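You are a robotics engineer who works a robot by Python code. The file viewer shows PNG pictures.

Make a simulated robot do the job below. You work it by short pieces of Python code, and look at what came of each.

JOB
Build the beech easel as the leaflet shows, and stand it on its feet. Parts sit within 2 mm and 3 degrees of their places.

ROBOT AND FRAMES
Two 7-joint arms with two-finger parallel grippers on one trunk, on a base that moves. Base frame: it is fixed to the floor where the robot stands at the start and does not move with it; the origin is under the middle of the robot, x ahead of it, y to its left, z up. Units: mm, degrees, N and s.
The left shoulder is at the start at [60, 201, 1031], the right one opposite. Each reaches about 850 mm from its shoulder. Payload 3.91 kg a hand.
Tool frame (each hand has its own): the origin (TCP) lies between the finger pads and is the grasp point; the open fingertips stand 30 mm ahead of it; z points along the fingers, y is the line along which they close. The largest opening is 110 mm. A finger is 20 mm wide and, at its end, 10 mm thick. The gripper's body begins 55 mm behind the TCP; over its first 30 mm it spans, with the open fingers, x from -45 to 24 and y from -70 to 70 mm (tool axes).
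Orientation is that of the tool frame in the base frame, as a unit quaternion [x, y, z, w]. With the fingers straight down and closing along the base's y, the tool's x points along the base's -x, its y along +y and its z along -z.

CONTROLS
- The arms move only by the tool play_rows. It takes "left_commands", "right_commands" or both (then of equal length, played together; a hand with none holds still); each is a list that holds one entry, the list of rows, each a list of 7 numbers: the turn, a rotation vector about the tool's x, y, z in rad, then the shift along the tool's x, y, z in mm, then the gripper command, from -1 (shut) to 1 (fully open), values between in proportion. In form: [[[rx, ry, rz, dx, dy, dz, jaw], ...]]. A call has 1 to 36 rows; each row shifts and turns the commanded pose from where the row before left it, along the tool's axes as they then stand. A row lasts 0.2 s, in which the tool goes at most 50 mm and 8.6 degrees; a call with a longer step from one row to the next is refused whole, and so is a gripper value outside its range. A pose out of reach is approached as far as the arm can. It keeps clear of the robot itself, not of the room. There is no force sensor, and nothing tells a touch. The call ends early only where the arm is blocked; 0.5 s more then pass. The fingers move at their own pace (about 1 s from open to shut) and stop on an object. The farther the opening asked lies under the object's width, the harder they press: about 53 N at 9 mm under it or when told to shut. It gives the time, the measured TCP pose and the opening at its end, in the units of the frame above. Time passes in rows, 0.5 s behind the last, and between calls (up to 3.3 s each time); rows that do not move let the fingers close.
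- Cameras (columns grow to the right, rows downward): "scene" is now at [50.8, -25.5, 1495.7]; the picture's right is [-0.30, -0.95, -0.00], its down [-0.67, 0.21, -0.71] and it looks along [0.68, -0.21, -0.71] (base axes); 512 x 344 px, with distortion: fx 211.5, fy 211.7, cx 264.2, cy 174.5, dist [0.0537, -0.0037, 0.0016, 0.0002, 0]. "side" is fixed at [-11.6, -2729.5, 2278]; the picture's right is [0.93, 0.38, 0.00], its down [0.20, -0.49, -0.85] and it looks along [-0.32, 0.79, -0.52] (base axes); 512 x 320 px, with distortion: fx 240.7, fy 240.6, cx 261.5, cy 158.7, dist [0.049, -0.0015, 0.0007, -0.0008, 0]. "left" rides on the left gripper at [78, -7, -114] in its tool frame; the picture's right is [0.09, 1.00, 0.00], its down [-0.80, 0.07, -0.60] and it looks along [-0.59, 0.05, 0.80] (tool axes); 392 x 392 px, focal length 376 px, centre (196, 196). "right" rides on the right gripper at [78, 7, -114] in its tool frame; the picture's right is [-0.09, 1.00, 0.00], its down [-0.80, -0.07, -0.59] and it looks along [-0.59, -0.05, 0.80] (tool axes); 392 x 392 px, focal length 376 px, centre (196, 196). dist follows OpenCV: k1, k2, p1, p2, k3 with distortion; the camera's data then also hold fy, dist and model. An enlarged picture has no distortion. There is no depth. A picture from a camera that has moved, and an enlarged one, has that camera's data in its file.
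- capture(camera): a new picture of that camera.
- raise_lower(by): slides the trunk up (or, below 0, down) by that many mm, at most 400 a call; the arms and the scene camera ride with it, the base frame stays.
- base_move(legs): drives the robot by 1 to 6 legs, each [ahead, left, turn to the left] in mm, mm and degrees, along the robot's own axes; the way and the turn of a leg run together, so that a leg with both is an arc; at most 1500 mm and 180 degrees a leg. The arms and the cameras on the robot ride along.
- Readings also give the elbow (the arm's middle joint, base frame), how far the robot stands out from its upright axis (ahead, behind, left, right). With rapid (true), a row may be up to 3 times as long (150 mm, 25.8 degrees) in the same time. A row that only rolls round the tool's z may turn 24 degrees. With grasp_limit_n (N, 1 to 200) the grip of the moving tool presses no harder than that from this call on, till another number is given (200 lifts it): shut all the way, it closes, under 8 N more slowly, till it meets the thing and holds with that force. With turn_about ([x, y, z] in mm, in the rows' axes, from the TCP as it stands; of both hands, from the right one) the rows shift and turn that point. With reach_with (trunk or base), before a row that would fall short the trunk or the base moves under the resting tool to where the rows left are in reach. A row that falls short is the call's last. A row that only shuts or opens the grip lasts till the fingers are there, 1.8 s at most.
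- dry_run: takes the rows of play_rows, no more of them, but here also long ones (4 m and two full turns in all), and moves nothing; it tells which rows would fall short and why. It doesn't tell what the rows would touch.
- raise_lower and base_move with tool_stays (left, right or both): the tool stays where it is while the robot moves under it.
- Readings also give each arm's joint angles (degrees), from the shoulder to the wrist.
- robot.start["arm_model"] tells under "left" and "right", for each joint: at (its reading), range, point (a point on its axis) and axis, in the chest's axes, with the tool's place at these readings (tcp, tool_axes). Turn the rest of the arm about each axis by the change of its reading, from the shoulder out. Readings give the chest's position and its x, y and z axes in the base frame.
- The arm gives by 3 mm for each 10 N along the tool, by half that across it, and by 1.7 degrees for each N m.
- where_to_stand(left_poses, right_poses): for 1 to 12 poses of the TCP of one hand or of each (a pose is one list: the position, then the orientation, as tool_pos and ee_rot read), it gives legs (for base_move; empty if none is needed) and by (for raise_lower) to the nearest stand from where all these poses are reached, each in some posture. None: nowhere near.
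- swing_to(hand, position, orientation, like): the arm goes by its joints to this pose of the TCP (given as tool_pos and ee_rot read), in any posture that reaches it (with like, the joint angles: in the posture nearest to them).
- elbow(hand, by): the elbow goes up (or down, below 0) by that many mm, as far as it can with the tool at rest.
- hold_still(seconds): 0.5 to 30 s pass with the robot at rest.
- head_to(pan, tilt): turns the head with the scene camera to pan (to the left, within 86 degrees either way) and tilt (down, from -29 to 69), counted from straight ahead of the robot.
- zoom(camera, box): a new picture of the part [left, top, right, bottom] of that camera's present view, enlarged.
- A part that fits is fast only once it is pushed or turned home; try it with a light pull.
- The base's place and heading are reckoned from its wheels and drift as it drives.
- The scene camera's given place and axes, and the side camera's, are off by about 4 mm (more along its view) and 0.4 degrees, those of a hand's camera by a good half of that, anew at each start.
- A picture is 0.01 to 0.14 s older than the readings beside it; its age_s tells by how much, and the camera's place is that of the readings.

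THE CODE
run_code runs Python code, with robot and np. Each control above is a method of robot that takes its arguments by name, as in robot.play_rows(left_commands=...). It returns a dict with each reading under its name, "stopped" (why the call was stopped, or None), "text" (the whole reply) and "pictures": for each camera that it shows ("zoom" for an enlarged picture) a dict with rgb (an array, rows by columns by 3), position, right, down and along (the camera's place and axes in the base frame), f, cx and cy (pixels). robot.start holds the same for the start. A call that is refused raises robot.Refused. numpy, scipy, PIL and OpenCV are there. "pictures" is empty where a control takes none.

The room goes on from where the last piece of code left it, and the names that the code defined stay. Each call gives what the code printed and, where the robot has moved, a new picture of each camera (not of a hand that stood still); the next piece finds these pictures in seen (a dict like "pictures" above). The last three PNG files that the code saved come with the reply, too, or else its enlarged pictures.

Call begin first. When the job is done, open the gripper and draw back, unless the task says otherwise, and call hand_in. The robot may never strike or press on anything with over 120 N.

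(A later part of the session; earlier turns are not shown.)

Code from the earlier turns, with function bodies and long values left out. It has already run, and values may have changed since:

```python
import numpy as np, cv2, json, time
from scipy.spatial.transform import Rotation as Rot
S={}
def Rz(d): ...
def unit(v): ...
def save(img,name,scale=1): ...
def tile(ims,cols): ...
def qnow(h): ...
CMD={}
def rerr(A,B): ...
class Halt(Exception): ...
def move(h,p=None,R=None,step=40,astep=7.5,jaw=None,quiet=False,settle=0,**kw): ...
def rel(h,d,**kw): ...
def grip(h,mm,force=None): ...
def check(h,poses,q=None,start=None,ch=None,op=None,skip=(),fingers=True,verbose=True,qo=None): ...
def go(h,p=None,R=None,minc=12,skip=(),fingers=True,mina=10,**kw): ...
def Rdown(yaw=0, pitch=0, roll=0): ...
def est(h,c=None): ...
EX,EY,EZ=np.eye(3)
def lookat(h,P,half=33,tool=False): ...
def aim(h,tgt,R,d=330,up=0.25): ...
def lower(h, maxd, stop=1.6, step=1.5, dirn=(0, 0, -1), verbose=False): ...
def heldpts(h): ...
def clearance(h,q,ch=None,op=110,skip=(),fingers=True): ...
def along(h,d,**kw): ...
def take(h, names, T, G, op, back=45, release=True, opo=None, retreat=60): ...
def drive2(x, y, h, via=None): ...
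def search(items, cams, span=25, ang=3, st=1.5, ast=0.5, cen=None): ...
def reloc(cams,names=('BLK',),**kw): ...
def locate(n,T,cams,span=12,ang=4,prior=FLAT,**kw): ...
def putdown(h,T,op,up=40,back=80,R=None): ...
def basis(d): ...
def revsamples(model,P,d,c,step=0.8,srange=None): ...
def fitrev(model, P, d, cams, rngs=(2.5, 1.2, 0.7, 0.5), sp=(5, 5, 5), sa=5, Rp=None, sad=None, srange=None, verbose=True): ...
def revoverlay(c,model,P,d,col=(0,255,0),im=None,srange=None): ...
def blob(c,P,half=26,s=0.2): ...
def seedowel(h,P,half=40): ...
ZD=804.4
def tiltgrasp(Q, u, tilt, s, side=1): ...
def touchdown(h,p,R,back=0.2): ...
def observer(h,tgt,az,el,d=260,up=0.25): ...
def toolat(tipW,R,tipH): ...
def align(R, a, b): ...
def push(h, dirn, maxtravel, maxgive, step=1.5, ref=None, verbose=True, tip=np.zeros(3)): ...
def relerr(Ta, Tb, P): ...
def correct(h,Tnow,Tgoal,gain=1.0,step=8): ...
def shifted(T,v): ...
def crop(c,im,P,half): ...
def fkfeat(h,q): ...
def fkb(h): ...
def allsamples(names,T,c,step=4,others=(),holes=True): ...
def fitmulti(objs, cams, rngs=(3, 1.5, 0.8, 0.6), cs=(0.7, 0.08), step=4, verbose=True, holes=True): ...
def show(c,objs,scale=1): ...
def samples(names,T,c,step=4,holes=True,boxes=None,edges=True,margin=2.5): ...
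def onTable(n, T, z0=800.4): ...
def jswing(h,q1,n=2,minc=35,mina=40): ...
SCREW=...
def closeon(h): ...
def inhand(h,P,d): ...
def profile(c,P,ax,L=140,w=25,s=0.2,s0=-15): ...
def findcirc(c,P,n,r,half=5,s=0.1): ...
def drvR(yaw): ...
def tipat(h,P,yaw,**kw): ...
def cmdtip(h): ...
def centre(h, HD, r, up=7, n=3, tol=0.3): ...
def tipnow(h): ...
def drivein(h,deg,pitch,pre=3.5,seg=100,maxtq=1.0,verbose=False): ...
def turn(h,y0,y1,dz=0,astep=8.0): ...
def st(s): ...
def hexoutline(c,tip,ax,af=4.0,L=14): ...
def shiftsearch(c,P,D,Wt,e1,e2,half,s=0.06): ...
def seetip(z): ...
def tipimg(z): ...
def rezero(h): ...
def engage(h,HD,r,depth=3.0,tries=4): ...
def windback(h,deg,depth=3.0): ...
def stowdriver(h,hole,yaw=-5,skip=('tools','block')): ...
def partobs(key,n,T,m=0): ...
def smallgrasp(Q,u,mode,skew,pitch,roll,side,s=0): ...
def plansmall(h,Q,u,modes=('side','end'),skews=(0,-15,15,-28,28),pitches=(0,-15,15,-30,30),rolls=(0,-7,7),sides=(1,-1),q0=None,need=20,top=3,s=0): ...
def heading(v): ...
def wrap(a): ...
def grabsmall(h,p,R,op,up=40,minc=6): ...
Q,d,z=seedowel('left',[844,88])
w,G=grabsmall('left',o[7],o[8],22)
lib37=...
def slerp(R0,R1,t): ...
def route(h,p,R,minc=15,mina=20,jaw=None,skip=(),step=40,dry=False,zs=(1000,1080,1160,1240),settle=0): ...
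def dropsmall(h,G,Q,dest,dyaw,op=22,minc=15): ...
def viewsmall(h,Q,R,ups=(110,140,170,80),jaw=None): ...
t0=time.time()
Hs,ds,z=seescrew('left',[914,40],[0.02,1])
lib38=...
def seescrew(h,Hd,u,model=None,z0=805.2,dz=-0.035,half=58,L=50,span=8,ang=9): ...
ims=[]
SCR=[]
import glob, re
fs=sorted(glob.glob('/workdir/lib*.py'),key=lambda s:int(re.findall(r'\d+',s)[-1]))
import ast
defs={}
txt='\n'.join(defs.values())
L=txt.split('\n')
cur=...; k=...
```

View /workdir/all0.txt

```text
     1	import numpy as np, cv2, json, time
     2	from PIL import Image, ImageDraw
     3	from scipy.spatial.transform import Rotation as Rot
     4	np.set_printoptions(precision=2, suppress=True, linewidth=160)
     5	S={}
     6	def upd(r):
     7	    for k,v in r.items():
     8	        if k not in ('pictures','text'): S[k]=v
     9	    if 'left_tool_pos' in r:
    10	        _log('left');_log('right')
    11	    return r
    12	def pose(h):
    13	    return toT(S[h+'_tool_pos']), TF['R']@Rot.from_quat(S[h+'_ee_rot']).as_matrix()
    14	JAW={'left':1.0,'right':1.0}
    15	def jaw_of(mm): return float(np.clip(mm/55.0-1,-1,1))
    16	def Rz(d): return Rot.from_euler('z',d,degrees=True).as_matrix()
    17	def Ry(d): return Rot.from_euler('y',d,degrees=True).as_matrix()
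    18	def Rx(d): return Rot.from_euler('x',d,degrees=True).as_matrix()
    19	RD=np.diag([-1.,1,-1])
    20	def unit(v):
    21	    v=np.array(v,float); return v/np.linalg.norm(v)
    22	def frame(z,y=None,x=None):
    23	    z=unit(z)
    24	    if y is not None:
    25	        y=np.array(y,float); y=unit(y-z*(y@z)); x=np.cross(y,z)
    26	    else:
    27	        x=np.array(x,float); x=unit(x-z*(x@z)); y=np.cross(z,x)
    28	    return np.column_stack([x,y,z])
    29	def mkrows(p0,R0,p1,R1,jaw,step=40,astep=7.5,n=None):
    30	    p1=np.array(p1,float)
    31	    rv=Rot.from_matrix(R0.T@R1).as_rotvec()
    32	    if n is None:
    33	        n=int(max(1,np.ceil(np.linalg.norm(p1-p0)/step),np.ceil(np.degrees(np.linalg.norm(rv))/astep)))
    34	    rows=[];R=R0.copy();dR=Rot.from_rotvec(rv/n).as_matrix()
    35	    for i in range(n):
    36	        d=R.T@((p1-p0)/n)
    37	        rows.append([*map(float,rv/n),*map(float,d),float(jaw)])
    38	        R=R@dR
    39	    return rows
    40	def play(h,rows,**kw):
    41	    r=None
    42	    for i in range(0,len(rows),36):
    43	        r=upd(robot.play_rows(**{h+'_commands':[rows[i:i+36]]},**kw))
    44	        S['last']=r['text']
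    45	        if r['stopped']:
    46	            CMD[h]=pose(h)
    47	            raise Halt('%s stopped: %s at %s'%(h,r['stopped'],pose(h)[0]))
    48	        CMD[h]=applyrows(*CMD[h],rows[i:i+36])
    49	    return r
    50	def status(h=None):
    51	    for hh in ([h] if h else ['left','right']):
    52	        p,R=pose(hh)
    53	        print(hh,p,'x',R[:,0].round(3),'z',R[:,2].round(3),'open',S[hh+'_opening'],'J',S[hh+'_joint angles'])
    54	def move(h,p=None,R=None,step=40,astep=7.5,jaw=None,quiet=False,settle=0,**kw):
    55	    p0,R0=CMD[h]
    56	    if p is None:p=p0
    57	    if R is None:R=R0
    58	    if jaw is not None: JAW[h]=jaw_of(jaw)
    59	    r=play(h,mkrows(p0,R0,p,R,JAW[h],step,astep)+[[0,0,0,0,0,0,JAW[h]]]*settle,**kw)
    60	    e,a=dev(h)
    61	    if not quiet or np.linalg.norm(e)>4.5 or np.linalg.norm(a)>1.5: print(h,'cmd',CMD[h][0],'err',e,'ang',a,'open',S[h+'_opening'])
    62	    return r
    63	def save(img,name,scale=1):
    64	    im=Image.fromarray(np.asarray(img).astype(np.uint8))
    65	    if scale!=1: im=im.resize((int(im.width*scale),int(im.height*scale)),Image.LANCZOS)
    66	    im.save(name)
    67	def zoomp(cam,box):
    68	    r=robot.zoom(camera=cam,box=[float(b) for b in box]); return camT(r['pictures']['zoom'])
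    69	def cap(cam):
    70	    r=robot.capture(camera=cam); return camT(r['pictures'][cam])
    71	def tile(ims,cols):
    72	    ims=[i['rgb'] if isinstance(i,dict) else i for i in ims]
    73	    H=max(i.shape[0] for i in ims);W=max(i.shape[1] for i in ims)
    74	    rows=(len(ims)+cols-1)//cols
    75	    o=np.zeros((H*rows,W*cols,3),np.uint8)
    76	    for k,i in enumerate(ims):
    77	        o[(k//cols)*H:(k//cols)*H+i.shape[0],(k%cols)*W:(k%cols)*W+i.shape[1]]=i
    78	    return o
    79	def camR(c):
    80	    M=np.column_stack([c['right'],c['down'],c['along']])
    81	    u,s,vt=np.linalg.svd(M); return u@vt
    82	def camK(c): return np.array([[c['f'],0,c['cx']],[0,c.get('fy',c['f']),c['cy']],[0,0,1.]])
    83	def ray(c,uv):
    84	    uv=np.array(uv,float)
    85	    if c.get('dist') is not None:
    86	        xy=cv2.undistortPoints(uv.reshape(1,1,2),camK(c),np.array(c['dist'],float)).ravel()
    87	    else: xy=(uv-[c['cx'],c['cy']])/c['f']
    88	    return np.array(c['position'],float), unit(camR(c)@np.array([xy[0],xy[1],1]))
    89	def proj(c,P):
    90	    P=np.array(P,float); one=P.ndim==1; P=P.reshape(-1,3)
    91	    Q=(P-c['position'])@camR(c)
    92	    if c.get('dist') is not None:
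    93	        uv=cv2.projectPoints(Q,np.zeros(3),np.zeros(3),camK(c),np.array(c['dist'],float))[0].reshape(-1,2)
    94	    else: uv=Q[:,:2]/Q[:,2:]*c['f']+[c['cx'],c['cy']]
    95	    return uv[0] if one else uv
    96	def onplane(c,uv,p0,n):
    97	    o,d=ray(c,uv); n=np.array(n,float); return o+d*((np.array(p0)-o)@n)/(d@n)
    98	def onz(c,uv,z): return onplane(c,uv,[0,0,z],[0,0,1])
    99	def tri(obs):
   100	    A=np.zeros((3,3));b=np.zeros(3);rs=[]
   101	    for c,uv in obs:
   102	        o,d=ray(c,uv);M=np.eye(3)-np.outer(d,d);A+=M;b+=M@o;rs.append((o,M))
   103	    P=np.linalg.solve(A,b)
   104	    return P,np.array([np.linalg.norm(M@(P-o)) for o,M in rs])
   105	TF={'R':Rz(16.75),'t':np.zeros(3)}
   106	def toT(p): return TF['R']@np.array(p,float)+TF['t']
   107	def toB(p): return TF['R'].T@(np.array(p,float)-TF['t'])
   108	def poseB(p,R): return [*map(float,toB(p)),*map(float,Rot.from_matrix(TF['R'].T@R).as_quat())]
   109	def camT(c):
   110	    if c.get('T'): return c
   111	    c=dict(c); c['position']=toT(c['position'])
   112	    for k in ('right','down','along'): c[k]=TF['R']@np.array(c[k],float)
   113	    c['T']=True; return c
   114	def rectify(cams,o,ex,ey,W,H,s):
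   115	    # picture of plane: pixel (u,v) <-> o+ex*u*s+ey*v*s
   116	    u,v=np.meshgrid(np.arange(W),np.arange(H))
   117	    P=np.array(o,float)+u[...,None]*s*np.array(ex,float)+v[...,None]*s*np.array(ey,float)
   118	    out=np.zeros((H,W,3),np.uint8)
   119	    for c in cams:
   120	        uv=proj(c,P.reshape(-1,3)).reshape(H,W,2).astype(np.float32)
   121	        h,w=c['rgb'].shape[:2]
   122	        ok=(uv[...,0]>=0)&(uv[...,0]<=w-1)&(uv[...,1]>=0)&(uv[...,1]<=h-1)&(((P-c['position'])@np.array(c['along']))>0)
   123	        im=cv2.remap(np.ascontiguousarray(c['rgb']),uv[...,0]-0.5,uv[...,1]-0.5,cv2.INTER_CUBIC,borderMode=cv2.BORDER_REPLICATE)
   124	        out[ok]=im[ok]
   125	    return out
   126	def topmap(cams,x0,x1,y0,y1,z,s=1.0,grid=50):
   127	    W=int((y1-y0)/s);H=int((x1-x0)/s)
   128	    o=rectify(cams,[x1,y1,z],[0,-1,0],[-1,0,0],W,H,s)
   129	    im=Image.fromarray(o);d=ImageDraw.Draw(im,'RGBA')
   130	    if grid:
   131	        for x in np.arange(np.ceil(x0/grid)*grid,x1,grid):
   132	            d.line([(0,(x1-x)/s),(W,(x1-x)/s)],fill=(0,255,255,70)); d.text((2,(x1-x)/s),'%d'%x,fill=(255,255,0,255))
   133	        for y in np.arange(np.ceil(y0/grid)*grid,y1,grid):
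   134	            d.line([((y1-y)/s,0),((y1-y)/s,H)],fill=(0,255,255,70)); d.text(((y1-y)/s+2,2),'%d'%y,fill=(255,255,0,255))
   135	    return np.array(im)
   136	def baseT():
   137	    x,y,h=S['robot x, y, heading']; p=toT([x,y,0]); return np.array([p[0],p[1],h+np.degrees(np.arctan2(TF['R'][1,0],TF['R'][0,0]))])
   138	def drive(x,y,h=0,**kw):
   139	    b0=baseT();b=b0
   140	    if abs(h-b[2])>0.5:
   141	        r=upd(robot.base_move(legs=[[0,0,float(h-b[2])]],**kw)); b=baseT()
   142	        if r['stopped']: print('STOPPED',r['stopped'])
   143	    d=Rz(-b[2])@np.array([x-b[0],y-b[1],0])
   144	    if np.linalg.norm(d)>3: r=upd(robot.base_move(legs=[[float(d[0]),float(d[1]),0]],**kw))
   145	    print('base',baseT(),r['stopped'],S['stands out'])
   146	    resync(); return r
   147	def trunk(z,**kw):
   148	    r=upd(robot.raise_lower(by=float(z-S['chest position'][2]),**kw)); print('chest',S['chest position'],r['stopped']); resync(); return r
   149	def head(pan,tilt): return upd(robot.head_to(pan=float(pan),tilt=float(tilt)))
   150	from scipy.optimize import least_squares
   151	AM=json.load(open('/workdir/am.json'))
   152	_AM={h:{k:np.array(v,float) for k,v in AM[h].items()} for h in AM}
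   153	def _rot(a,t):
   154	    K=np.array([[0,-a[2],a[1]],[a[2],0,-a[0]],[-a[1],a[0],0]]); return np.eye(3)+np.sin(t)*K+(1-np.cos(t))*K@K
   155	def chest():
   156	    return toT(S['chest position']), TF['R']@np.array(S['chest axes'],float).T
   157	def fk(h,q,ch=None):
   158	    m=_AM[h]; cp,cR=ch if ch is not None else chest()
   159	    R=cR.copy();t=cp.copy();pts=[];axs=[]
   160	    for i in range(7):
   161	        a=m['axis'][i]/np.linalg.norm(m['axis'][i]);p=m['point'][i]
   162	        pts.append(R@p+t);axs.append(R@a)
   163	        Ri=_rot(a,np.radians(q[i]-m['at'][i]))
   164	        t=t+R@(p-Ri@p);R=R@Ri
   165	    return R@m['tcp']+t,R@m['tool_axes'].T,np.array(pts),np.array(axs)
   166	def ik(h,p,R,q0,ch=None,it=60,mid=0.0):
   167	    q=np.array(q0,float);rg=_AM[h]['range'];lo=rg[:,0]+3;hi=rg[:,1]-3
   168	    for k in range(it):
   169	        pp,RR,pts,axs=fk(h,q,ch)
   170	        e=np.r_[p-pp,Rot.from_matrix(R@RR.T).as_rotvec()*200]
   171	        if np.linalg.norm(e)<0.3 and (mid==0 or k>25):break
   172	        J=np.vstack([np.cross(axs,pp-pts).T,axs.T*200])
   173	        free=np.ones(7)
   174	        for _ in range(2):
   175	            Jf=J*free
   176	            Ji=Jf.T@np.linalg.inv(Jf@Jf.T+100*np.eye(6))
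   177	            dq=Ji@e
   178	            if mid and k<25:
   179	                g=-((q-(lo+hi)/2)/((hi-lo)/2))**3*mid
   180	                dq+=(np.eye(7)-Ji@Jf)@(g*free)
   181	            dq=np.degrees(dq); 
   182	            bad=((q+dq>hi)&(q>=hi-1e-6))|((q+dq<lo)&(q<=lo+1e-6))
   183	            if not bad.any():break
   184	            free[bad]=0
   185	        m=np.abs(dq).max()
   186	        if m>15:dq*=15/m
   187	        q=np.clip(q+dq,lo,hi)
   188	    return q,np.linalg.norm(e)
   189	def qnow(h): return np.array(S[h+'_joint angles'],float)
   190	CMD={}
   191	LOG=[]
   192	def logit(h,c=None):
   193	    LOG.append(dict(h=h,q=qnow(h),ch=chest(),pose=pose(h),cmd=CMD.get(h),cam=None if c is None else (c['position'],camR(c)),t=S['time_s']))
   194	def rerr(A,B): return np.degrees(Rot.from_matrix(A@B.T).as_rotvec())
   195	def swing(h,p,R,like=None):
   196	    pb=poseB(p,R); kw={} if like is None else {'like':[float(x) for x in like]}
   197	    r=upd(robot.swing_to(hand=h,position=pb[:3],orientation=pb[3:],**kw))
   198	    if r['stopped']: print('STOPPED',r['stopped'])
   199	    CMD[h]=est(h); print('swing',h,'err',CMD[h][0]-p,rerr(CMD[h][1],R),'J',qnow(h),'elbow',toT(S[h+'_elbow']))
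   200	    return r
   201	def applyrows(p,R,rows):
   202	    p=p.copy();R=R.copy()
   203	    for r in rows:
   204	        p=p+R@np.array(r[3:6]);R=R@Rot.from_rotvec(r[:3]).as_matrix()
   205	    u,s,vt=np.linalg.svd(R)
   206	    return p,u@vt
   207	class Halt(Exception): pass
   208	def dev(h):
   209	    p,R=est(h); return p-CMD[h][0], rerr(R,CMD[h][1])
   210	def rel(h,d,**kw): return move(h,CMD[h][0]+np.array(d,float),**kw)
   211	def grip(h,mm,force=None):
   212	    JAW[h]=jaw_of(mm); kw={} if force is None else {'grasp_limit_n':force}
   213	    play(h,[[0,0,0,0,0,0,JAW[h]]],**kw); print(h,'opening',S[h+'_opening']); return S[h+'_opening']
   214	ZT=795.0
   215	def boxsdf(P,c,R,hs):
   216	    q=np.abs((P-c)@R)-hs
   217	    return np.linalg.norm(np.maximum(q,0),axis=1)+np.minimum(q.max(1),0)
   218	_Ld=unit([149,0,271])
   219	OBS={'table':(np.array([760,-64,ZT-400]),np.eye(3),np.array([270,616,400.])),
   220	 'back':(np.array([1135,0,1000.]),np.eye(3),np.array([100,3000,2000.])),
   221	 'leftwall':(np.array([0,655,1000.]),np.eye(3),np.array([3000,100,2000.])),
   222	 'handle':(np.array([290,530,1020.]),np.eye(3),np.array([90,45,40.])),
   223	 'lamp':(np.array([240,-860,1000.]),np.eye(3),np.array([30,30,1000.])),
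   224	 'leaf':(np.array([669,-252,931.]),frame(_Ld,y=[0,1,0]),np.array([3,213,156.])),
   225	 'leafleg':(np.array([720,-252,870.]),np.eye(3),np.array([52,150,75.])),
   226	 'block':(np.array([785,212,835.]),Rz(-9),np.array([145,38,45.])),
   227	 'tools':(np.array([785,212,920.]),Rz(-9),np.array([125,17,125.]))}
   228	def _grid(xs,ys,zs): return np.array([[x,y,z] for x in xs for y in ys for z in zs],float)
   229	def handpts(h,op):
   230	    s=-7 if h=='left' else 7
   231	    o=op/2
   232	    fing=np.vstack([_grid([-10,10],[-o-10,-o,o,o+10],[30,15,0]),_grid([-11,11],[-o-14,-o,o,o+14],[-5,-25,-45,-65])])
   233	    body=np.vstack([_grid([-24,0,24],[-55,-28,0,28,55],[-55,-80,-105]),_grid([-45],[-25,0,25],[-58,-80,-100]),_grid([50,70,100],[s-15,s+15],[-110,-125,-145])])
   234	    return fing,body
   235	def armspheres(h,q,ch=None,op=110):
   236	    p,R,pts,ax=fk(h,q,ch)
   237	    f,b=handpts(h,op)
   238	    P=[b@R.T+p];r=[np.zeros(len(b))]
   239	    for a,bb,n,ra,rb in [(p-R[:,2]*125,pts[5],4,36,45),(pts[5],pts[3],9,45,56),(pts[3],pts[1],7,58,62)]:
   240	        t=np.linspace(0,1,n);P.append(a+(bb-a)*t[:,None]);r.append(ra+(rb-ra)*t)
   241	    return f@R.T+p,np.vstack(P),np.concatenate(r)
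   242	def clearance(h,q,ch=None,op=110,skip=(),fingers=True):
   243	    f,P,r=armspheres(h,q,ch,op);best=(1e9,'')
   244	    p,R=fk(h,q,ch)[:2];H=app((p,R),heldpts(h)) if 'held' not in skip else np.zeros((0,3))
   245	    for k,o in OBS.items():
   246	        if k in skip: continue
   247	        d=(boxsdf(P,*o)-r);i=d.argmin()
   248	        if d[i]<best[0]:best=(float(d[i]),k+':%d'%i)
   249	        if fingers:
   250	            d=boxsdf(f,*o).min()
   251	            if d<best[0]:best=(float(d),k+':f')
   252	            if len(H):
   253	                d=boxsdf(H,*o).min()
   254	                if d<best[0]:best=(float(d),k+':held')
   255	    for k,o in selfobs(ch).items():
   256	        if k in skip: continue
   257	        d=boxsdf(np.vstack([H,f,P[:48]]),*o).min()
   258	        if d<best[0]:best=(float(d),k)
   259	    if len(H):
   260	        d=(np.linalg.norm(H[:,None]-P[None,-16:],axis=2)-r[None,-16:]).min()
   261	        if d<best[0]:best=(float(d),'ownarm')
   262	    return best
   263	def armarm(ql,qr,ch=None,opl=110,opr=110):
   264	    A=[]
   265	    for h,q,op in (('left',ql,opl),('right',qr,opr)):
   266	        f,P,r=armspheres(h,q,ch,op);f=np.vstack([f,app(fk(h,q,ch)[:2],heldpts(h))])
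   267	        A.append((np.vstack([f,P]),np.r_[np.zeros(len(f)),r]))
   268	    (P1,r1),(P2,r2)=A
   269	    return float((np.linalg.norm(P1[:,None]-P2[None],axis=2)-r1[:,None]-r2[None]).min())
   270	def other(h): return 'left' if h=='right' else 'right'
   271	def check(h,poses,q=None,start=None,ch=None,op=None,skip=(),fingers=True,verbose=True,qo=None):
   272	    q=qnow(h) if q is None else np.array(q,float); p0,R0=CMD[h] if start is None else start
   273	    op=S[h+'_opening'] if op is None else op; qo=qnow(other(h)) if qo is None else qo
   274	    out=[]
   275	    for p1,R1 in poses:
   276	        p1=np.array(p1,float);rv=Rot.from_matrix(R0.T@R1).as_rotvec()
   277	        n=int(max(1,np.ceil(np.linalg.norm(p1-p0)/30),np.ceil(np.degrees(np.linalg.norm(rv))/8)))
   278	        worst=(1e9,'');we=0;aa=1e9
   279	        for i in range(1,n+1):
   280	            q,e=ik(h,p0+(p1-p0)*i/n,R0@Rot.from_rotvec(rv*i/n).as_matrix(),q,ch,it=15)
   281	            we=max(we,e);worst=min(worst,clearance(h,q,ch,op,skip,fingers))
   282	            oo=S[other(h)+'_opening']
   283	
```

View /workdir/all1.txt

```text
     1	            aa=min(aa,armarm(q,qo,ch,op,oo) if h=='left' else armarm(qo,q,ch,oo,op))
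     2	        out.append((we,worst,aa,q.copy()))
     3	        if verbose: print('chk',p1.round(),'ikerr %.1f'%we,'clear %.0f %s'%worst,'arm %.0f'%aa,q.round())
     4	        p0,R0=p1,R1
     5	    return out
     6	def go(h,p=None,R=None,minc=12,skip=(),fingers=True,mina=10,**kw):
     7	    p=CMD[h][0] if p is None else np.array(p,float);R=CMD[h][1] if R is None else R
     8	    op=max(S[h+'_opening'],kw.get('jaw') or 0)
     9	    we,worst,aa,q=check(h,[(p,R)],skip=skip,fingers=fingers,verbose=False,op=op)[0]
    10	    if we>2 or worst[0]<minc or aa<mina: raise Halt('go %s to %s refused: ikerr %.1f clear %s arm %.0f q %s'%(h,p,we,worst,aa,q.round()))
    11	    return move(h,p,R,**kw)
    12	def Rdown(yaw=0,pitch=0,roll=0):
    13	    # yaw about vertical; pitch>0 tips the fingers away from the camera side (forward for yaw 0)
    14	    return Rz(yaw)@RD@Ry(-pitch)@Rx(roll)
    15	def hires(cam,box=(0,0,392,262),k=3):
    16	    l,t,r,b=box; sz=392/k if cam in('left','right') else None
    17	    if sz: sx=sy=sz
    18	    else: sx,sy=512/k,340/k
    19	    n=int(np.ceil((r-l)/sx-0.02));m=int(np.ceil((b-t)/sy-0.02))
    20	    zs=[]
    21	    for j in range(m):
    22	        for i in range(n):
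    23	            x0=l+(r-l)*i/n;x1=l+(r-l)*(i+1)/n;y0=t+(b-t)*j/m;y1=t+(b-t)*(j+1)/m
    24	            zs.append(zoomp(cam,[max(0,np.floor(x0)-1),max(0,np.floor(y0)-1),min(392 if sz else 512,np.ceil(x1)+1),min(392 if sz else 344,np.ceil(y1)+1)]))
    25	    f0,cx0,cy0=(376.4,196.,196.) if sz else (211.5,264.2,174.5)
    26	    c=dict(zs[0]);c['f']=f0*k;c['cx']=(cx0-l)*k;c['cy']=(cy0-t)*k
    27	    W=int((r-l)*k);H=int((b-t)*k);out=np.zeros((H,W,3),np.uint8)
    28	    u,v=np.meshgrid(np.arange(W)+.5,np.arange(H)+.5)
    29	    for z in zs:
    30	        uu=((u-c['cx'])/c['f']*z['f']+z['cx']).astype(np.float32);vv=((v-c['cy'])/c['f']*z['f']+z['cy']).astype(np.float32)
    31	        hh,ww=z['rgb'].shape[:2];ok=(uu>=0)&(uu<=ww)&(vv>=0)&(vv<=hh)
    32	        out[ok]=cv2.remap(np.ascontiguousarray(z['rgb']),uu-.5,vv-.5,cv2.INTER_CUBIC,borderMode=cv2.BORDER_REPLICATE)[ok]
    33	    c['rgb']=out
    34	    if sz: c['h']=cam;c['tcp']=pose(cam);c['cmd']=CMD[cam];c['q']=qnow(cam);c['ch']=chest();c['op']=S[cam+'_opening']
    35	    return c
    36	def gray(c): return cv2.cvtColor(np.ascontiguousarray(c['rgb'] if isinstance(c,dict) else c),cv2.COLOR_RGB2GRAY).astype(np.float32)
    37	import pickle
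    38	HE,NOM=pickle.load(open('/workdir/he.pkl','rb'))
    39	ZT=800.0
    40	OBS['table']=(np.array([760,-64,ZT-400]),np.eye(3),np.array([270,616,400.]))
    41	try: RLOG
    42	except NameError: RLOG={'left':[],'right':[]}
    43	def _log(h):
    44	    q=qnow(h);L=RLOG[h]
    45	    if L and np.abs(L[-1][0]-q).max()<0.25: return
    46	    p,R=pose(h);pf,Rf,_,_=fk(h,q);cR=chest()[1]
    47	    L.append((q,cR.T@(p-pf),cR.T@rerr(R,Rf)))
    48	def fkb(h):
    49	    L=RLOG[h];N=FKN[h];wt=np.array([1/.9]*3+[1/.09]*3)
    50	    if N[0]<len(L):
    51	        for l in L[N[0]:]:
    52	            A=fkfeat(h,l[0])*wt[:,None];b=np.r_[l[1],l[2]]*wt
    53	            if N[1] is None:N[1]=np.eye(A.shape[1]);N[2]=np.zeros(A.shape[1])
    54	            if np.abs(l[1]).max()<6: N[1]+=A.T@A;N[2]+=A.T@b
    55	        N[0]=len(L);N[3]=np.linalg.solve(N[1],N[2])
    56	    q=qnow(h);pf,Rf,_,_=fk(h,q);cR=chest()[1];y=fkfeat(h,q)@N[3]
    57	    return pf+cR@y[:3],Rot.from_rotvec(np.radians(cR@y[3:])).as_matrix()@Rf
    58	def est(h,c=None):
    59	    p1,R1=fkb(h);p2,R2=pose(h);P=[p1,p2];Rs=[R1,R2];w=[3.,1.];wr=[2.,1.]
    60	    if c is not None:
    61	        R3=camR(c)@NOM[h][1].T;P.append(c['position']-R1@NOM[h][0]);Rs.append(R3);w.append(1.2);wr.append(1.5)
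    62	    return np.average(P,0,w),Rot.from_matrix(Rs).mean(wr).as_matrix()
    63	def setcam(c,p,R):
    64	    h=c['h'];c=dict(c);c['position']=p+R@HE[h][0];c['right'],c['down'],c['along']=(R@HE[h][1]).T;c['tool']=(p,R);return c
    65	def intool(c): return setcam(c,np.zeros(3),np.eye(3))
    66	def look(h,box=(0,0,392,262),k=3):
    67	    c=hires(h,box,k); return setcam(c,*est(h,c))
    68	def camnow(h):
    69	    p,R=est(h);return setcam({'h':h,'f':376.4,'cx':196.,'cy':196.},p,R)
    70	def lookat(h,P,half=33,tool=False):
    71	    c=camnow(h)
    72	    uv=proj(intool(c) if tool else c,P);uv=np.clip(uv,half,392-half)
    73	    z=zoomp(h,[uv[0]-half,uv[1]-half,uv[0]+half,uv[1]+half]);z['h']=h;z['cmd']=CMD[h]
    74	    return setcam(z,*est(h,z))
    75	from scipy.ndimage import map_coordinates
    76	def mul(A,B): return A[0]+A[1]@B[0],A[1]@B[1]
    77	def inv(A): return -A[1].T@A[0],A[1].T
    78	def app(A,P): return np.array(P,float)@A[1].T+A[0]
    79	EX,EY,EZ=np.eye(3)
    80	try: PARTS
    81	except NameError:
    82	  PARTS={'UL':[[-120,-28,0],[-100,28,340]],'UR':[[100,-28,0],[120,28,340]],'LR':[[-100,-10,80],[100,10,140]],'TR':[[-100,-10,290],[100,10,330]],
    83	  'MA':[[-26,-28,80],[26,-10,460]],'LE':[[-150,-74,35],[150,-28,55]],'CL':[[-60,-60,410],[60,-28,430]],'FL':[[-130,-120,-20],[-90,120,0]],'FR':[[90,-120,-20],[130,120,0]]}
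    84	  HOLES={k:[] for k in PARTS}
    85	def pbox(n): return np.array(PARTS[n],float)
    86	def rayhit(o,P,lo,hi,eps=0.3):
    87	    d=P-o;L=np.linalg.norm(d,axis=1);d=d/L[:,None];d=np.where(np.abs(d)<1e-9,1e-9,d)
    88	    a=(lo-o)/d;b=(hi-o)/d;t0=np.minimum(a,b).max(1);t1=np.maximum(a,b).min(1)
    89	    return (t0<t1-eps)&(t0<L-1.0)&(t1>0)
    90	def gripboxes(h,op=None,m=1.0):
    91	    o=(S[h+'_opening'] if op is None else op)/2
    92	    B=[[[-10,o,0],[10,o+10,30]],[[-10,-o-10,0],[10,-o,30]],[[-11,o,-60],[11,o+14.5,0]],[[-11,-o-14.5,-60],[11,-o,0]],[[-22,-56,-105],[22,56,-56]],[[-45,-28,-100],[-24,28,-57]],[[-38,-38,-240],[38,38,-105]]]
    93	    return [(np.array(a,float)-m,np.array(b,float)+m) for a,b in B]
    94	def occl():
    95	    out=[]
    96	    for h in ('left','right'):
    97	        T=est(h);out+=[(T,a,b) for a,b in gripboxes(h)]
    98	    return out
    99	BEV=0.15
   100	def samples(names,T,c,step=4,holes=True,boxes=None,edges=True,margin=2.5):
   101	    o=app(inv(T),c['position']);P=[];D=[];K=[]
   102	    bx={n:(boxes[n] if boxes else pbox(n)) for n in names}
   103	    for n in names:
   104	        lo,hi=bx[n];rb=RB if n!='BLK' else 0.2
   105	        if edges:
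   106	          for a in range(3):
   107	            b,d=(a+1)%3,(a+2)%3
   108	            for sb in (0,1):
   109	                for sd in (0,1):
   110	                    p=np.zeros(3);s1=2*sb-1;s2=2*sd-1;p[b]=(lo,hi)[sb][b];p[d]=(lo,hi)[sd][d]
   111	                    vb=(o[b]-p[b])*s1;vd=(o[d]-p[d])*s2
   112	                    if vb<=0 and vd<=0: continue
   113	                    cr=vb>0 and vd>0
   114	                    if cr and min(vb,vd)<0.15*max(vb,vd): continue
   115	                    m=np.array([1,1.]) if cr else np.array([abs(vd),abs(vb)]);m/=np.linalg.norm(m)
   116	                    nn=max(3,int((hi[a]-lo[a])/step));Q=np.tile(p,(nn,1));Q[:,a]=np.linspace(lo[a]+margin,hi[a]-margin,nn)
   117	                    Q[:,b]+=s1*rb*(m[0]-1);Q[:,d]+=s2*rb*(m[1]-1)
   118	                    P.append(Q);D.append(np.tile(np.eye(3)[a],(nn,1)));K+=[(n,a,sb,sd,cr)]*nn
   119	        if holes:
   120	            for ce,no,r in HOLES[n]:
   121	                ce=np.array(ce,float);no=np.array(no,float)
   122	                if unit(o-ce)@no<0.2: continue
   123	                F=frame(no,y=np.roll(no,1));t=np.linspace(0,2*np.pi,16,endpoint=False)
   124	                P.append(ce+r*(np.outer(np.cos(t),F[:,0])+np.outer(np.sin(t),F[:,1])));D.append(np.outer(-np.sin(t),F[:,0])+np.outer(np.cos(t),F[:,1]));K+=[(n,-1,0,0,False)]*16
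   125	    if not P: return np.zeros((0,3)),np.zeros((0,3)),[]
   126	    P=np.vstack(P);D=np.vstack(D);ok=np.ones(len(P),bool);kn=np.array([k[0] for k in K])
   127	    for n in names:
   128	        ok&=~(rayhit(o,P,*bx[n])&(kn!=n))
   129	    Wp=app(T,P)
   130	    for TT,lo,hi in c.get('occ',[]):
   131	        Ti=inv(TT);ok&=~rayhit(app(Ti,c['position']),app(Ti,Wp),lo,hi,0)
   132	    uv=proj(c,Wp);H,Wd=c['rgb'].shape[:2]
   133	    ok&=(uv[:,0]>4)&(uv[:,0]<Wd-4)&(uv[:,1]>4)&(uv[:,1]<H-4)&((Wp-c['position'])@np.array(c['along'])>20)
   134	    return P[ok],D[ok],[k for k,f in zip(K,ok) if f]
   135	def feat(c):
   136	    if '_f' not in c:
   137	        f=cv2.GaussianBlur(c['rgb'].astype(np.float32),(0,0),0.9)
   138	        s=f.sum(2)+30
   139	        c['_f']=np.stack([np.log(s),8*(f[...,0]-f[...,1])/s,3*(f[...,1]-f[...,2])/s],0)
   140	    return c['_f']
   141	def findedges(c,W,Dw,rng,thr=0.02):
   142	    uv=proj(c,W);t=proj(c,W+Dw*0.5)-uv;t/=np.linalg.norm(t,axis=1)[:,None]+1e-9;n=np.c_[-t[:,1],t[:,0]]
   143	    ppm=c['f']/((W-c['position'])@np.array(c['along']))
   144	    R=int(max(4,np.ceil(rng*np.median(ppm))))+1;s=np.arange(-R,R+.01,.5)
   145	    F=feat(c);pr=0
   146	    for k in (-1.5,0,1.5):
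   147	        X=uv[:,None,:]+n[:,None,:]*s[None,:,None]+t[:,None,:]*k-.5
   148	        pr=pr+np.stack([map_coordinates(f,[X[...,1],X[...,0]],order=1,mode='nearest') for f in F],0)/3
   149	    g=np.linalg.norm(pr[:,:,2:]-pr[:,:,:-2],axis=0);s=s[1:-1]
   150	    gw=np.minimum(g,0.25)**0.7*np.exp(-0.5*(s/R*1.2)**2)
   151	    pk=np.zeros_like(g,bool);pk[:,1:-1]=(g[:,1:-1]>=g[:,2:])&(g[:,1:-1]>g[:,:-2])
   152	    i=(gw*pk).argmax(1);ar=np.arange(len(i));ok=pk[ar,i]&(g[ar,i]>thr);i=np.clip(i,1,len(s)-2)
   153	    a,b,d=g[ar,i-1],g[ar,i],g[ar,i+1];off=s[i]+0.25*(a-d)/np.minimum(a-2*b+d,-1e-9)
   154	    return uv+n*off[:,None],n,ok,ppm,g[ar,i]
   155	def fit(names,T,cams,rngs=(4,2,1,0.7),prior=None,dims=False,step=4,holes=True,edges=True,verbose=True,crease=0.5):
   156	    # prior: sigmas (x,y,z mm; rx,ry,rz deg) in the frame of the cameras, about the given T
   157	    if isinstance(names,str):names=[names]
   158	    bx={n:pbox(n) for n in names};al=np.vstack(list(bx.values()));ce=app(T,(al.min(0)+al.max(0))/2)
   159	    sg=np.array([20,20,20,8,8,8] if prior is None else prior,float);x=np.zeros(9 if dims else 6)
   160	    def mk(x):
   161	        Rr=Rot.from_rotvec(np.radians(x[3:6])).as_matrix();return ce+Rr@(T[0]-ce)+x[:3],Rr@T[1]
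   162	    b0=bx[names[0]].copy();m0=b0.mean(0);s0=b0[1]-b0[0]
   163	    for rng in rngs:
   164	        ob=[];Tc=mk(x)
   165	        if dims: bx[names[0]]=m0+(b0-m0)*(1+x[6:]/s0)
   166	        for c in cams:
   167	            P,D,K=samples(names,Tc,c,step,holes,bx,edges)
   168	            if len(P)==0:continue
   169	            e,n,ok,ppm,g=findedges(c,app(Tc,P),D@Tc[1].T,rng)
   170	            w=np.array([crease if k[4] else 1. for k in K])*np.minimum(1,g/0.06)
   171	            if dims:P=m0+(P-m0)/(1+x[6:]/s0)
   172	            ob.append((c,P[ok],e[ok],n[ok],ppm[ok],w[ok]))
   173	        def rs(x):
   174	            Tc=mk(x);r=[]
   175	            for c,P,e,n,ppm,w in ob:
   176	                if dims:P=m0+(P-m0)*(1+x[6:]/s0)
   177	                r.append(((proj(c,app(Tc,P))-e)*n).sum(1)/ppm*w)
   178	            return np.concatenate(r)
   179	        sc=max(0.12,rng/5)
   180	        def ff(x):
   181	            r=rs(x)/sc;r=np.sign(r)*np.sqrt(np.log1p(r*r))
   182	            return np.r_[r*0.5,x[:6]/sg,x[6:]/3]
   183	        so=least_squares(ff,x,max_nfev=25);x=so.x
   184	    r=rs(x);Tn=mk(x)
   185	    if verbose:
   186	        sd=np.sqrt(np.diag(np.linalg.inv(so.jac.T@so.jac)))
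   187	        print('fit',names,'d',x[:6],'sd',sd[:6],'n',len(r),'med %.2f inl %.2f'%(np.median(abs(r)),np.mean(abs(r)<0.35)),('dims %s'%(s0+x[6:])) if dims else '')
   188	    return Tn
   189	def overlay(c,names,T,col=(0,255,0),im=None,step=3,scale=1):
   190	    if isinstance(names,str):names=[names]
   191	    if im is None:
   192	        im=c['rgb'].copy()
   193	        if scale!=1: im=cv2.resize(im,None,fx=scale,fy=scale,interpolation=cv2.INTER_CUBIC)
   194	    P,D,K=samples(names,T,c,step)
   195	    if len(P):
   196	        for u in proj(c,app(T,P))*scale-.5: cv2.circle(im,tuple((u*16).astype(int).tolist()),14,col,-1,cv2.LINE_AA,4)
   197	    return im
   198	_look=look
   199	_lookat=lookat
   200	def look(h,box=(0,0,392,262),k=3):
   201	    c=_look(h,box,k);c['occ']=[(c['tool'],a,b) for a,b in gripboxes(h)]+[(est(other(h)),a,b) for a,b in gripboxes(other(h),m=2.5)];c['other']=est(other(h));return c
   202	def lookat(h,P,half=33,tool=False):
   203	    c=_lookat(h,P,half,tool);c['occ']=[(c['tool'],a,b) for a,b in gripboxes(h)]+[(est(other(h)),a,b) for a,b in gripboxes(other(h),m=2.5)];c['other']=est(other(h));return c
   204	def place(n,center,R): return np.array(center,float)-R@pbox(n).mean(0),R
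   205	def axes(X=None,Y=None,Z=None):
   206	    if X is None:X=np.cross(Y,Z)
   207	    if Y is None:Y=np.cross(Z,X)
   208	    if Z is None:Z=np.cross(X,Y)
   209	    u,s,vt=np.linalg.svd(np.column_stack([X,Y,Z]).astype(float));return u@vt
   210	def hd(a): return np.array([np.cos(np.radians(a)),np.sin(np.radians(a)),0])
   211	FLAT=[20,20,0.7,0.1,0.1,8]
   212	def aim(h,tgt,R,d=330,up=0.25):
   213	    dr=unit(HE[h][1][:,2]-up*HE[h][1][:,1]);return np.array(tgt,float)-R@(HE[h][0]+dr*d)
   214	HELD={'left':None,'right':None}
   215	def fine(h,p,R=None,tol=0.6,n=2,step=15,verbose=False):
   216	    # go so that the estimated pose (not the command) is at p,R; only in free air
   217	    R=CMD[h][1] if R is None else R
   218	    move(h,p,R,step=step,quiet=True,settle=2)
   219	    for i in range(n):
   220	        pe,Re=est(h);e=np.array(p)-pe;a=rerr(R,Re)
   221	        if np.linalg.norm(e)<tol and np.linalg.norm(a)<0.25:break
   222	        move(h,CMD[h][0]+e*0.8,Rot.from_rotvec(np.radians(a*0.7)).as_matrix()@CMD[h][1],quiet=True,settle=2)
   223	    if verbose: print('fine err',est(h)[0]-p,rerr(est(h)[1],R))
   224	def topgrasp(n,T,long_axis,along,yawhint,tipz=1.5):
   225	    # tool pose for a part lying flat; 'along' is the place along its long axis in easel coordinates
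   226	    c=pbox(n).mean(0);c[long_axis]=along;P=app(T,c);L=T[1][:,long_axis].copy();L[2]=0;L=unit(L)
   227	    if L@(Rdown(yawhint)[:,0])<0:L=-L
   228	    return np.array([P[0],P[1],ZT+30+tipz]),frame([0,0,-1],x=L)
   229	def pickflat(h,n,long_axis,along,yawhint,op,up=60,**kw):
   230	    p,R=topgrasp(n,W[n],long_axis,along,yawhint,**kw)
   231	    go(h,p+[0,0,up],R,jaw=op,quiet=True)
   232	    fine(h,p+[0,0,28],R)
   233	    rel(h,[0,0,-28],step=12,settle=1)
   234	    o=grip(h,0);play(h,[[0,0,0,0,0,0,-1]]);print('dev',dev(h))
   235	    HELD[h]=(n,mul(inv(est(h)),W[n]))
   236	    return o
   237	def toolfor(h,T): return mul(T,inv(HELD[h][1]))
   238	def heldW(h): return mul(est(h),HELD[h][1])
   239	def lower(h,maxd,stop=1.6,step=1.5,dirn=(0,0,-1),verbose=False):
   240	    # creep along dirn till the arm gives by 'stop' mm; returns travel and give
   241	    d=unit(dirn);e0=dev(h)[0]@d;t=0
   242	    while t<maxd-1e-6:
   243	        s=min(step,maxd-t);play(h,[[0,0,0,*map(float,CMD[h][1].T@d*s),JAW[h]],[0,0,0,0,0,0,JAW[h]]]);t+=s
   244	        g=e0-dev(h)[0]@d
   245	        if verbose:print('  t %.1f give %.2f'%(t,g),dev(h)[0],dev(h)[1])
   246	        if g>stop:break
   247	    return t,g
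   248	
```

View /workdir/all2.txt

```text
     1	def chestM(): 
     2	    p,R=chest();return p,R
     3	def resync(hs=('left','right')):
     4	    for h in hs: CMD[h]=est(h)
     5	def blank(): save(np.zeros((4,4,3)),'a.png')
     6	def postures(h,p,R,ch=None,n=30,op=110,skip=('table',),top=6):
     7	    rg=_AM[h]['range'];rs=np.random.RandomState(0);out=[]
     8	    for i in range(n):
     9	        q,e=ik(h,np.array(p,float),R,rs.uniform(rg[:,0]*0.7,rg[:,1]*0.7),ch,it=50)
    10	        if e<1:
    11	            m=np.minimum(q-rg[:,0],rg[:,1]-q).min();cl=clearance(h,q,ch,op,skip)
    12	            out.append((min(m,35)+min(cl[0],60)/2,q,m,cl,fk(h,q,ch)[2][3]))
    13	    out.sort(key=lambda t:-t[0])
    14	    for o in out[:top]: print(o[1].round(),'margin %.0f'%o[2],'clear %.0f %s'%o[3],'elbow',o[4].round())
    15	    return [o[1] for o in out]
    16	def jcheck(h,q1,op=None,skip=(),n=20):
    17	    q0=qnow(h);op=S[h+'_opening'] if op is None else op;w=(1e9,'');aa=1e9;zmin=1e9
    18	    for t in np.linspace(0,1,n):
    19	        q=q0+(np.array(q1)-q0)*t;w=min(w,clearance(h,q,None,op,skip));zmin=min(zmin,fk(h,q)[0][2])
    20	        aa=min(aa,armarm(q,qnow('right')) if h=='left' else armarm(qnow('left'),q))
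    21	    return w,aa,zmin
    22	def sswing(h,p,R,like,minc=35,mina=40):
    23	    q,e=ik(h,np.array(p,float),R,like);w,aa,zmin=jcheck(h,q);print('sswing',q.round(),'e %.1f'%e,w,'arm %.0f zmin %.0f'%(aa,zmin))
    24	    if e>1 or w[0]<minc or aa<mina: raise Halt('swing refused')
    25	    return swing(h,p,R,q)
    26	def retf(D):
    27	    # D maps present bench coordinates to corrected ones
    28	    TF['t']=app(D,TF['t']);TF['R']=D[1]@TF['R']
    29	    for h in CMD: CMD[h]=mul(D,CMD[h])
    30	def movecam(c,D):
    31	    c=dict(c);c['position']=app(D,c['position'])
    32	    for k in ('right','down','along'):c[k]=D[1]@np.array(c[k])
    33	    if 'tool' in c:c['tool']=mul(D,c['tool'])
    34	    if 'other' in c:c['other']=mul(D,c['other'])
    35	    if 'occ' in c:c['occ']=[(mul(D,T),a,b) for T,a,b in c['occ']]
    36	    return c
    37	def rob(p=None,R=None):
    38	    b=baseT();Rb=Rz(b[2]);o=np.array([b[0],b[1],0])
    39	    if R is None: return o+Rb@np.array(p,float)
    40	    return o+Rb@np.array(p,float),Rb@R
    41	def boxpts(names,sp=40):
    42	    if isinstance(names,str):names=[names]
    43	    P=[]
    44	    for n in names:
    45	        lo,hi=pbox(n);P.append(_grid(*[np.linspace(lo[a],hi[a],max(2,int((hi[a]-lo[a])/sp)+1)) for a in range(3)]))
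    46	    return np.vstack(P)
    47	def heldpts(h):
    48	    if HELD[h] is None or (isinstance(HELD[h][0],str) and HELD[h][0] not in PARTS): return np.zeros((0,3))
    49	    return app(HELD[h][1],boxpts(HELD[h][0]))
    50	def selfobs(ch=None):
    51	    cp,cR=ch if ch is not None else chest()
    52	    return {'platform':(cp+cR@np.array([15,0,-205.]),cR,np.array([185,297,52.])),'shoulders':(cp+cR@np.array([55,0,-50.]),cR,np.array([70,260,110.])),'neck':(cp+cR@np.array([0,0,200.]),cR,np.array([50,50,330.]))}
    53	def circfit(c,P,n,r,rngs=(3,1.5,0.7,0.5),fixr=False):
    54	    # circle in the plane through P with normal n
    55	    F=frame(n,y=np.eye(3)[np.abs(n).argmin()]);t=np.linspace(0,2*np.pi,48,endpoint=False);cs=np.c_[np.cos(t),np.sin(t)];x=np.array([0,0,r],float);P=np.array(P,float)
    56	    for rng in rngs:
    57	        Q=P+(x[:2]+x[2]*cs)@F[:,:2].T;D=np.c_[-cs[:,1],cs[:,0]]@F[:,:2].T
    58	        ok0=np.ones(len(Q),bool)
    59	        for TT,lo,hi in c.get('occ',[]):
    60	            Ti=inv(TT);ok0&=~rayhit(app(Ti,c['position']),app(Ti,Q),lo,hi,0)
    61	        e,nn,ok,ppm,g=findedges(c,Q,D,rng);ok&=ok0
    62	        if ok.sum()<10: return P,r,0.
    63	        E=np.array([(onplane(c,u,P,n)-P)@F[:,:2] for u in e[ok]])
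    64	        so=least_squares(lambda x:np.r_[np.linalg.norm(E-x[:2],axis=1)-x[2],(x[2]-r)*(20 if fixr else 0.1)],x,loss='cauchy',f_scale=max(0.1,rng/6));x=so.x
    65	    return P+F[:,:2]@x[:2],x[2],float((abs(so.fun[:-1])<0.25).sum()/48)
    66	def darkspot(c,P,n,r,half=12,s=0.2):
    67	    F=frame(n,y=np.eye(3)[np.abs(n).argmin()]);k=int((half+2*r)/s);o=np.array(P,float)-(F[:,0]+F[:,1])*k*s
    68	    g=np.log(gray(rectify([c],o,F[:,0],F[:,1],2*k+1,2*k+1,s))+10)
    69	    m=int(1.6*r/s);yy,xx=np.mgrid[-m:m+1,-m:m+1];rr=np.hypot(xx,yy)*s;ker=(rr<r)/(rr<r).sum()-((rr>r*1.1)&(rr<r*1.6))/((rr>r*1.1)&(rr<r*1.6)).sum()
    70	    f=cv2.filter2D(g,-1,ker.astype(np.float32));yy,xx=np.mgrid[-k:k+1,-k:k+1];f[np.hypot(xx,yy)*s>half]=1
    71	    v,u=np.unravel_index(f.argmin(),f.shape);return o+F[:,0]*u*s+F[:,1]*v*s
    72	def findhole(c,P,n,r,half=8):
    73	    return circfit(c,darkspot(c,P,n,r,half),n,r,(1.2,0.7,0.5))
    74	def holeE(c,T,P,n,r,half=8):
    75	    Q,rr,q=findhole(c,app(T,P),T[1]@np.array(n,float),r,half);return app(inv(T),Q),round(rr,2),round(q,2)
    76	def gpose(T,P,z,x): return mul(T,(np.array(P,float),frame(z,x=x)))
    77	def along(h,d,**kw): return rel(h,CMD[h][1][:,2]*d,**kw)
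    78	def take(h,names,T,G,op,back=45,release=True,opo=None,retreat=60):
    79	    # h takes the thing at pose T from the other hand, with its tool at G
    80	    o=other(h);p,R=G
    81	    go(h,p-R[:,2]*back,R,jaw=op,quiet=True)
    82	    fine(h,p-R[:,2]*back*0.75,R)
    83	    along(h,back*0.75,step=10,settle=1)
    84	    w=grip(h,0);play(h,[[0,0,0,0,0,0,-1]]);print('dev',dev(h),dev(o))
    85	    HELD[h]=(names,mul(inv(est(h)),mul(est(o),HELD[o][1])))
    86	    if release:
    87	        grip(o,opo or op);HELD[o]=None;along(o,-retreat,step=20,quiet=True)
    88	    return w
    89	def drive2(x,y,h,via=None):
    90	    # shift first (to via), then turn, then shift
    91	    if via is not None: drive(via[0],via[1],baseT()[2])
    92	    return drive(x,y,h)
    93	def search(items,cams,span=25,ang=3,st=1.5,ast=0.5,cen=None):
    94	    # items: list of (names,T); returns the planar shift D that brings the models onto the pictures
    95	    data=[];allP=[]
    96	    for c in cams:
    97	        P=[];Dd=[]
    98	        for names,T in items:
    99	            if isinstance(names,str):names=[names]
   100	            p,d,k=samples(names,T,c,7,holes=False)
   101	            if len(p):P.append(app(T,p));Dd.append(d@T[1].T)
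   102	        if not P:continue
   103	        P=np.vstack(P);Dd=np.vstack(Dd);allP.append(P)
   104	        uv=proj(c,P);t=proj(c,P+Dd*.5)-uv;t/=np.linalg.norm(t,axis=1)[:,None]+1e-9;n=np.c_[-t[:,1],t[:,0]]
   105	        ppm=np.median(c['f']/((P-c['position'])@np.array(c['along'])));sg=max(1,0.6*st*ppm)
   106	        F=np.stack([cv2.GaussianBlur(f,(0,0),sg) for f in feat(c)],-1)
   107	        data.append((c,P,n,np.gradient(F,axis=1)*sg,np.gradient(F,axis=0)*sg))
   108	    cen=np.vstack(allP).mean(0) if cen is None else cen
   109	    g=np.arange(-span,span+.01,st);sh=np.array([[x,y,0] for x in g for y in g]);best=(-1,)
   110	    for a in np.arange(-ang,ang+.01,ast):
   111	        sc=0
   112	        for c,P,n,gx,gy in data:
   113	            Q=((P-cen)@Rz(a).T+cen)[None]+sh[:,None];uv=proj(c,Q.reshape(-1,3)).reshape(len(sh),-1,2).astype(int)
   114	            H,Wd=gx.shape[:2];u=np.clip(uv[...,0],0,Wd-1);v=np.clip(uv[...,1],0,H-1)
   115	            m=np.linalg.norm(gx[v,u]*n[None,:,0:1]+gy[v,u]*n[None,:,1:2],axis=2)
   116	            sc=sc+np.minimum(m,0.15).sum(1)
   117	        i=sc.argmax()
   118	        if sc[i]>best[0]:best=(sc[i],a,sh[i])
   119	    print('search',best[1],best[2]);R=Rz(best[1]);return cen-R@cen+best[2],R
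   120	def reloc(cams,names=('BLK',),**kw):
   121	    D=search([(n,W[n]) for n in names],cams,**kw)
   122	    n=names[0];Tn=fit(n,mul(D,W[n]),cams,rngs=(2,1,0.8),prior=[5,5,.5,.05,.05,1],crease=1)
   123	    D=mul(W[n],inv(Tn));a=np.degrees(np.arctan2(D[1][1,0],D[1][0,0]));ce=app(Tn,pbox(n).mean(0));t=app(D,ce)-Rz(a)@ce;t[2]=0
   124	    D=(t,Rz(a));retf(D);print('reloc: turn %.2f'%a,'shift at landmark',app(D,ce)-ce,'base',baseT());return D
   125	def locate(n,T,cams,span=12,ang=4,prior=FLAT,**kw):
   126	    D=search([(n,T)],cams,span,ang);return fit(n,mul(D,T),cams,rngs=(2,1,0.7),prior=prior,**kw)
   127	def putdown(h,T,op,up=40,back=80,R=None):
   128	    p,R=toolfor(h,T)
   129	    go(h,p+[0,0,up],R,step=25,quiet=True)
   130	    fine(h,p+[0,0,2.5],R)
   131	    t,g=lower(h,7,stop=1.2,step=1);print('touch after',t,'give %.1f'%g)
   132	    if g>1.5: rel(h,[0,0,g-1.0],quiet=True)
   133	    n=HELD[h][0];Tn=heldW(h)
   134	    grip(h,op);HELD[h]=None
   135	    along(h,-back,step=20,quiet=True)
   136	    return Tn
   137	DOWEL=[([(-15,2.9),(-13.8,3.95),(13.8,3.95),(15,2.9)],())]
   138	def basis(d):
   139	    d=unit(d);return frame(d,y=np.eye(3)[np.abs(d).argmin()])
   140	def revsamples(model,P,d,c,step=0.8,srange=None):
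   141	    F=basis(d);t=np.linspace(0,2*np.pi,48,endpoint=False);Q=[];D=[]
   142	    for rings,op in model:
   143	        L=np.vstack([np.c_[r*np.cos(t),r*np.sin(t),np.full(48,s)] for s,r in rings]);uv=proj(c,P+L@F.T)
   144	        hl=cv2.convexHull(uv.astype(np.float32),returnPoints=False).ravel()
   145	        for i,j in zip(hl,np.roll(hl,-1)):
   146	            if i//48==j//48 and i//48 in op: continue
   147	            ln=np.linalg.norm(L[j]-L[i]);n=max(1,int(ln/step))
   148	            for k in range(n):Q.append(L[i]+(L[j]-L[i])*(k+.5)/n);D.append((L[j]-L[i])/ln)
   149	    Q=np.array(Q);D=np.array(D);Wp=P+Q@F.T;ok=np.ones(len(Q),bool)
   150	    for TT,lo,hi in c.get('occ',[]):
   151	        Ti=inv(TT);ok&=~rayhit(app(Ti,c['position']),app(Ti,Wp),lo,hi,0)
   152	    if srange is not None: ok&=(Q[:,2]>=srange[0])&(Q[:,2]<=srange[1])
   153	    uv=proj(c,Wp);H,Wd=c['rgb'].shape[:2];ok&=(uv[:,0]>4)&(uv[:,0]<Wd-4)&(uv[:,1]>4)&(uv[:,1]<H-4)
   154	    return Q[ok],D[ok],F
   155	def fitrev(model,P,d,cams,rngs=(2.5,1.2,0.7,0.5),sp=(5,5,5),sa=5,Rp=None,sad=None,srange=None,verbose=True):
   156	    # prior: sp = sigmas of the shift along the columns of Rp; sa = sigma of the tilt; sad = (direction, sigma) holds the tilt towards that direction
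   157	    P0=np.array(P,float);d0=unit(d);Rp=np.eye(3) if Rp is None else Rp;F0=basis(d0);x=np.zeros(5)
   158	    def mk(x): return P0+x[:3],Rot.from_rotvec(F0[:,:2]@np.radians(x[3:])).as_matrix()
   159	    for rng in rngs:
   160	        Pc,Rc=mk(x);ob=[]
   161	        for c in cams:
   162	            Q,D,F=revsamples(model,Pc,Rc@d0,c,srange=srange)
   163	            if len(Q)==0:continue
   164	            e,n,ok,ppm,g=findedges(c,Pc+Q@F.T,D@F.T,rng)
   165	            ob.append((c,(Q@F.T@Rc)[ok],e[ok],n[ok],ppm[ok],np.minimum(1,g[ok]/0.05)))
   166	        def rs(x):
   167	            Pc,Rc=mk(x);return np.concatenate([((proj(c,Pc+Q@Rc.T)-e)*n).sum(1)/ppm*w for c,Q,e,n,ppm,w in ob])
   168	        sc=max(0.1,rng/5)
   169	        def ff(x):
   170	            r=rs(x)/sc;r=np.sign(r)*np.sqrt(np.log1p(r*r));ex=[] if sad is None else [np.degrees((mk(x)[1]@d0-d0)@sad[0])/sad[1]]
   171	            return np.r_[r*0.5,(Rp.T@x[:3])/np.array(sp,float),x[3:]/sa,ex]
   172	        so=least_squares(ff,x,max_nfev=25);x=so.x
   173	    r=rs(x);Pc,Rc=mk(x)
   174	    if verbose: print('fitrev d',x,'sd',np.sqrt(np.diag(np.linalg.inv(so.jac.T@so.jac))),'n',len(r),'med %.2f inl %.2f'%(np.median(abs(r)),np.mean(abs(r)<0.3)))
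   175	    return Pc,Rc@d0
   176	def revoverlay(c,model,P,d,col=(0,255,0),im=None,srange=None):
   177	    im=c['rgb'].copy() if im is None else im;Q,D,F=revsamples(model,np.array(P,float),d,c,1.0,srange)
   178	    if len(Q):
   179	        for u in proj(c,P+Q@F.T)-.5: cv2.circle(im,tuple((u*16).astype(int).tolist()),12,col,-1,cv2.LINE_AA,4)
   180	    return im
   181	def blob(c,P,half=26,s=0.2):
   182	    P=np.array(P,float);n=int(half/s);o=P-np.array([-1,-1,0])*n*s
   183	    im=rectify([c],o,[0,-1,0],[-1,0,0],2*n+1,2*n+1,s);f=cv2.GaussianBlur(im.astype(np.float32),(0,0),1)
   184	    r=(f[...,0]-f[...,1])/(f.sum(2)+20);val=im.sum(2)>0
   185	    m=cv2.morphologyEx((r>np.median(r[val])+0.02).astype(np.uint8),cv2.MORPH_OPEN,np.ones((5,5)))
   186	    k,lab,st,ce=cv2.connectedComponentsWithStats(m);best=None
   187	    for i in range(1,k):
   188	        a=st[i,4]*s*s;d=np.linalg.norm(ce[i]-n)*s
   189	        if 150<a<450 and (best is None or d<best[0]): best=(d,i,a)
   190	    if best is None: raise Halt('no dowel seen')
   191	    v,u=np.nonzero(lab==best[1]);Q=o+u[:,None]*s*np.array([0,-1,0])+v[:,None]*s*np.array([-1,0,0])
   192	    w,V=np.linalg.eigh(np.cov(Q[:,:2].T));return Q.mean(0),np.r_[V[:,1],0]
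   193	ZD=804.6
   194	def seedowel(h,P,half=40):
   195	    z=lookat(h,[P[0],P[1],ZD],half);Q,d=blob(z,[P[0],P[1],ZD])
   196	    Q,d=fitrev(DOWEL,Q,d,[z],sp=(3,3,0.3),sad=(EZ,0.1));d[2]=0
   197	    return Q,unit(d),z
   198	DOWEL=[([(-15,2.75),(-13,3.9),(13,3.9),(15,2.75)],())]
   199	ZD=804.4
   200	def tiltgrasp(Q,u,tilt,s,side=1):
   201	    # fingers lean so that they point along u and down; the low corner lies under Q+s*u. side=1: camera below, -1: camera above
   202	    u=unit([u[0],u[1],0]);t=np.radians(tilt);z=u*np.sin(t)-EZ*np.cos(t);x=(-u*np.cos(t)-EZ*np.sin(t))*side
   203	    R=frame(z,x=x);A=np.array(Q,float)+u*s;A[2]=ZT+0.4
   204	    return A-R@np.array([10*side,0,30.]),R
   205	def touchdown(h,p,R,back=0.2):
   206	    fine(h,p+[0,0,12],R)
   207	    rel(h,[0,0,-10.5],step=6,quiet=True,settle=1)
   208	    e0=dev(h)[0][2];t,g=lower(h,7,stop=1.7,step=1)
   209	    zt=est(h)[0][2];print('touch: travel',t,'give %.2f'%g,'z-plan %.2f'%(zt-p[2]))
   210	    if g>1.0: rel(h,[0,0,g-0.4+back],quiet=True,settle=1)
   211	    print('xy err',est(h)[0]-p)
   212	def observer(h,tgt,az,el,d=260,up=0.25):
   213	    R=Rdown(az,90-el-(36.4-np.degrees(np.arctan(up))));return aim(h,tgt,R,d,up),R
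   214	def toolat(tipW,R,tipH): return np.array(tipW,float)-R@tipH,R
   215	def align(R,a,b):
   216	    # least turn of R so that tool vector a points along b
   217	    v=R@a;ax=np.cross(v,b);s=np.linalg.norm(ax)
   218	    return R if s<1e-9 else Rot.from_rotvec(ax/s*np.arctan2(s,v@b)).as_matrix()@R
   219	def push(h,dirn,maxtravel,maxgive,step=1.5,ref=None,verbose=True,tip=np.zeros(3)):
   220	    # advance the command until the tip has gone maxtravel, or the arm gives by maxgive
   221	    d=unit(dirn);p0=app(est(h),tip);c0=CMD[h][0].copy();out=[];t=0
   222	    while True:
   223	        play(h,[[0,0,0,*map(float,CMD[h][1].T@d*step),JAW[h]],[0,0,0,0,0,0,JAW[h]]]);t+=step
   224	        v=app(est(h),tip)-p0;a=v@d;g=t-a;out.append((t,a,g,np.linalg.norm(v-a*d),np.linalg.norm(dev(h)[1])))
   225	        if a>=maxtravel or g>=maxgive:break
   226	    if verbose: print('cmd/went/give/side/ang:',' | '.join('%.1f %.1f %.1f %.1f %.1f'%o for o in out))
   227	    return a,g
   228	def relerr(Ta,Tb,P):
   229	    # how far point P (easel coordinates) of Ta lies from that of Tb, and the turn between them
   230	    return app(Ta,P)-app(Tb,P),rerr(Ta[1],Tb[1])
   231	def correct(h,Tnow,Tgoal,gain=1.0,step=8):
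   232	    D=mul(Tgoal,inv(Tnow));p,R=mul(D,CMD[h])
   233	    move(h,p,R,step=step,quiet=True,settle=2)
   234	def shifted(T,v): return T[0]+np.array(v,float),T[1]
   235	def crop(c,im,P,half):
   236	
```

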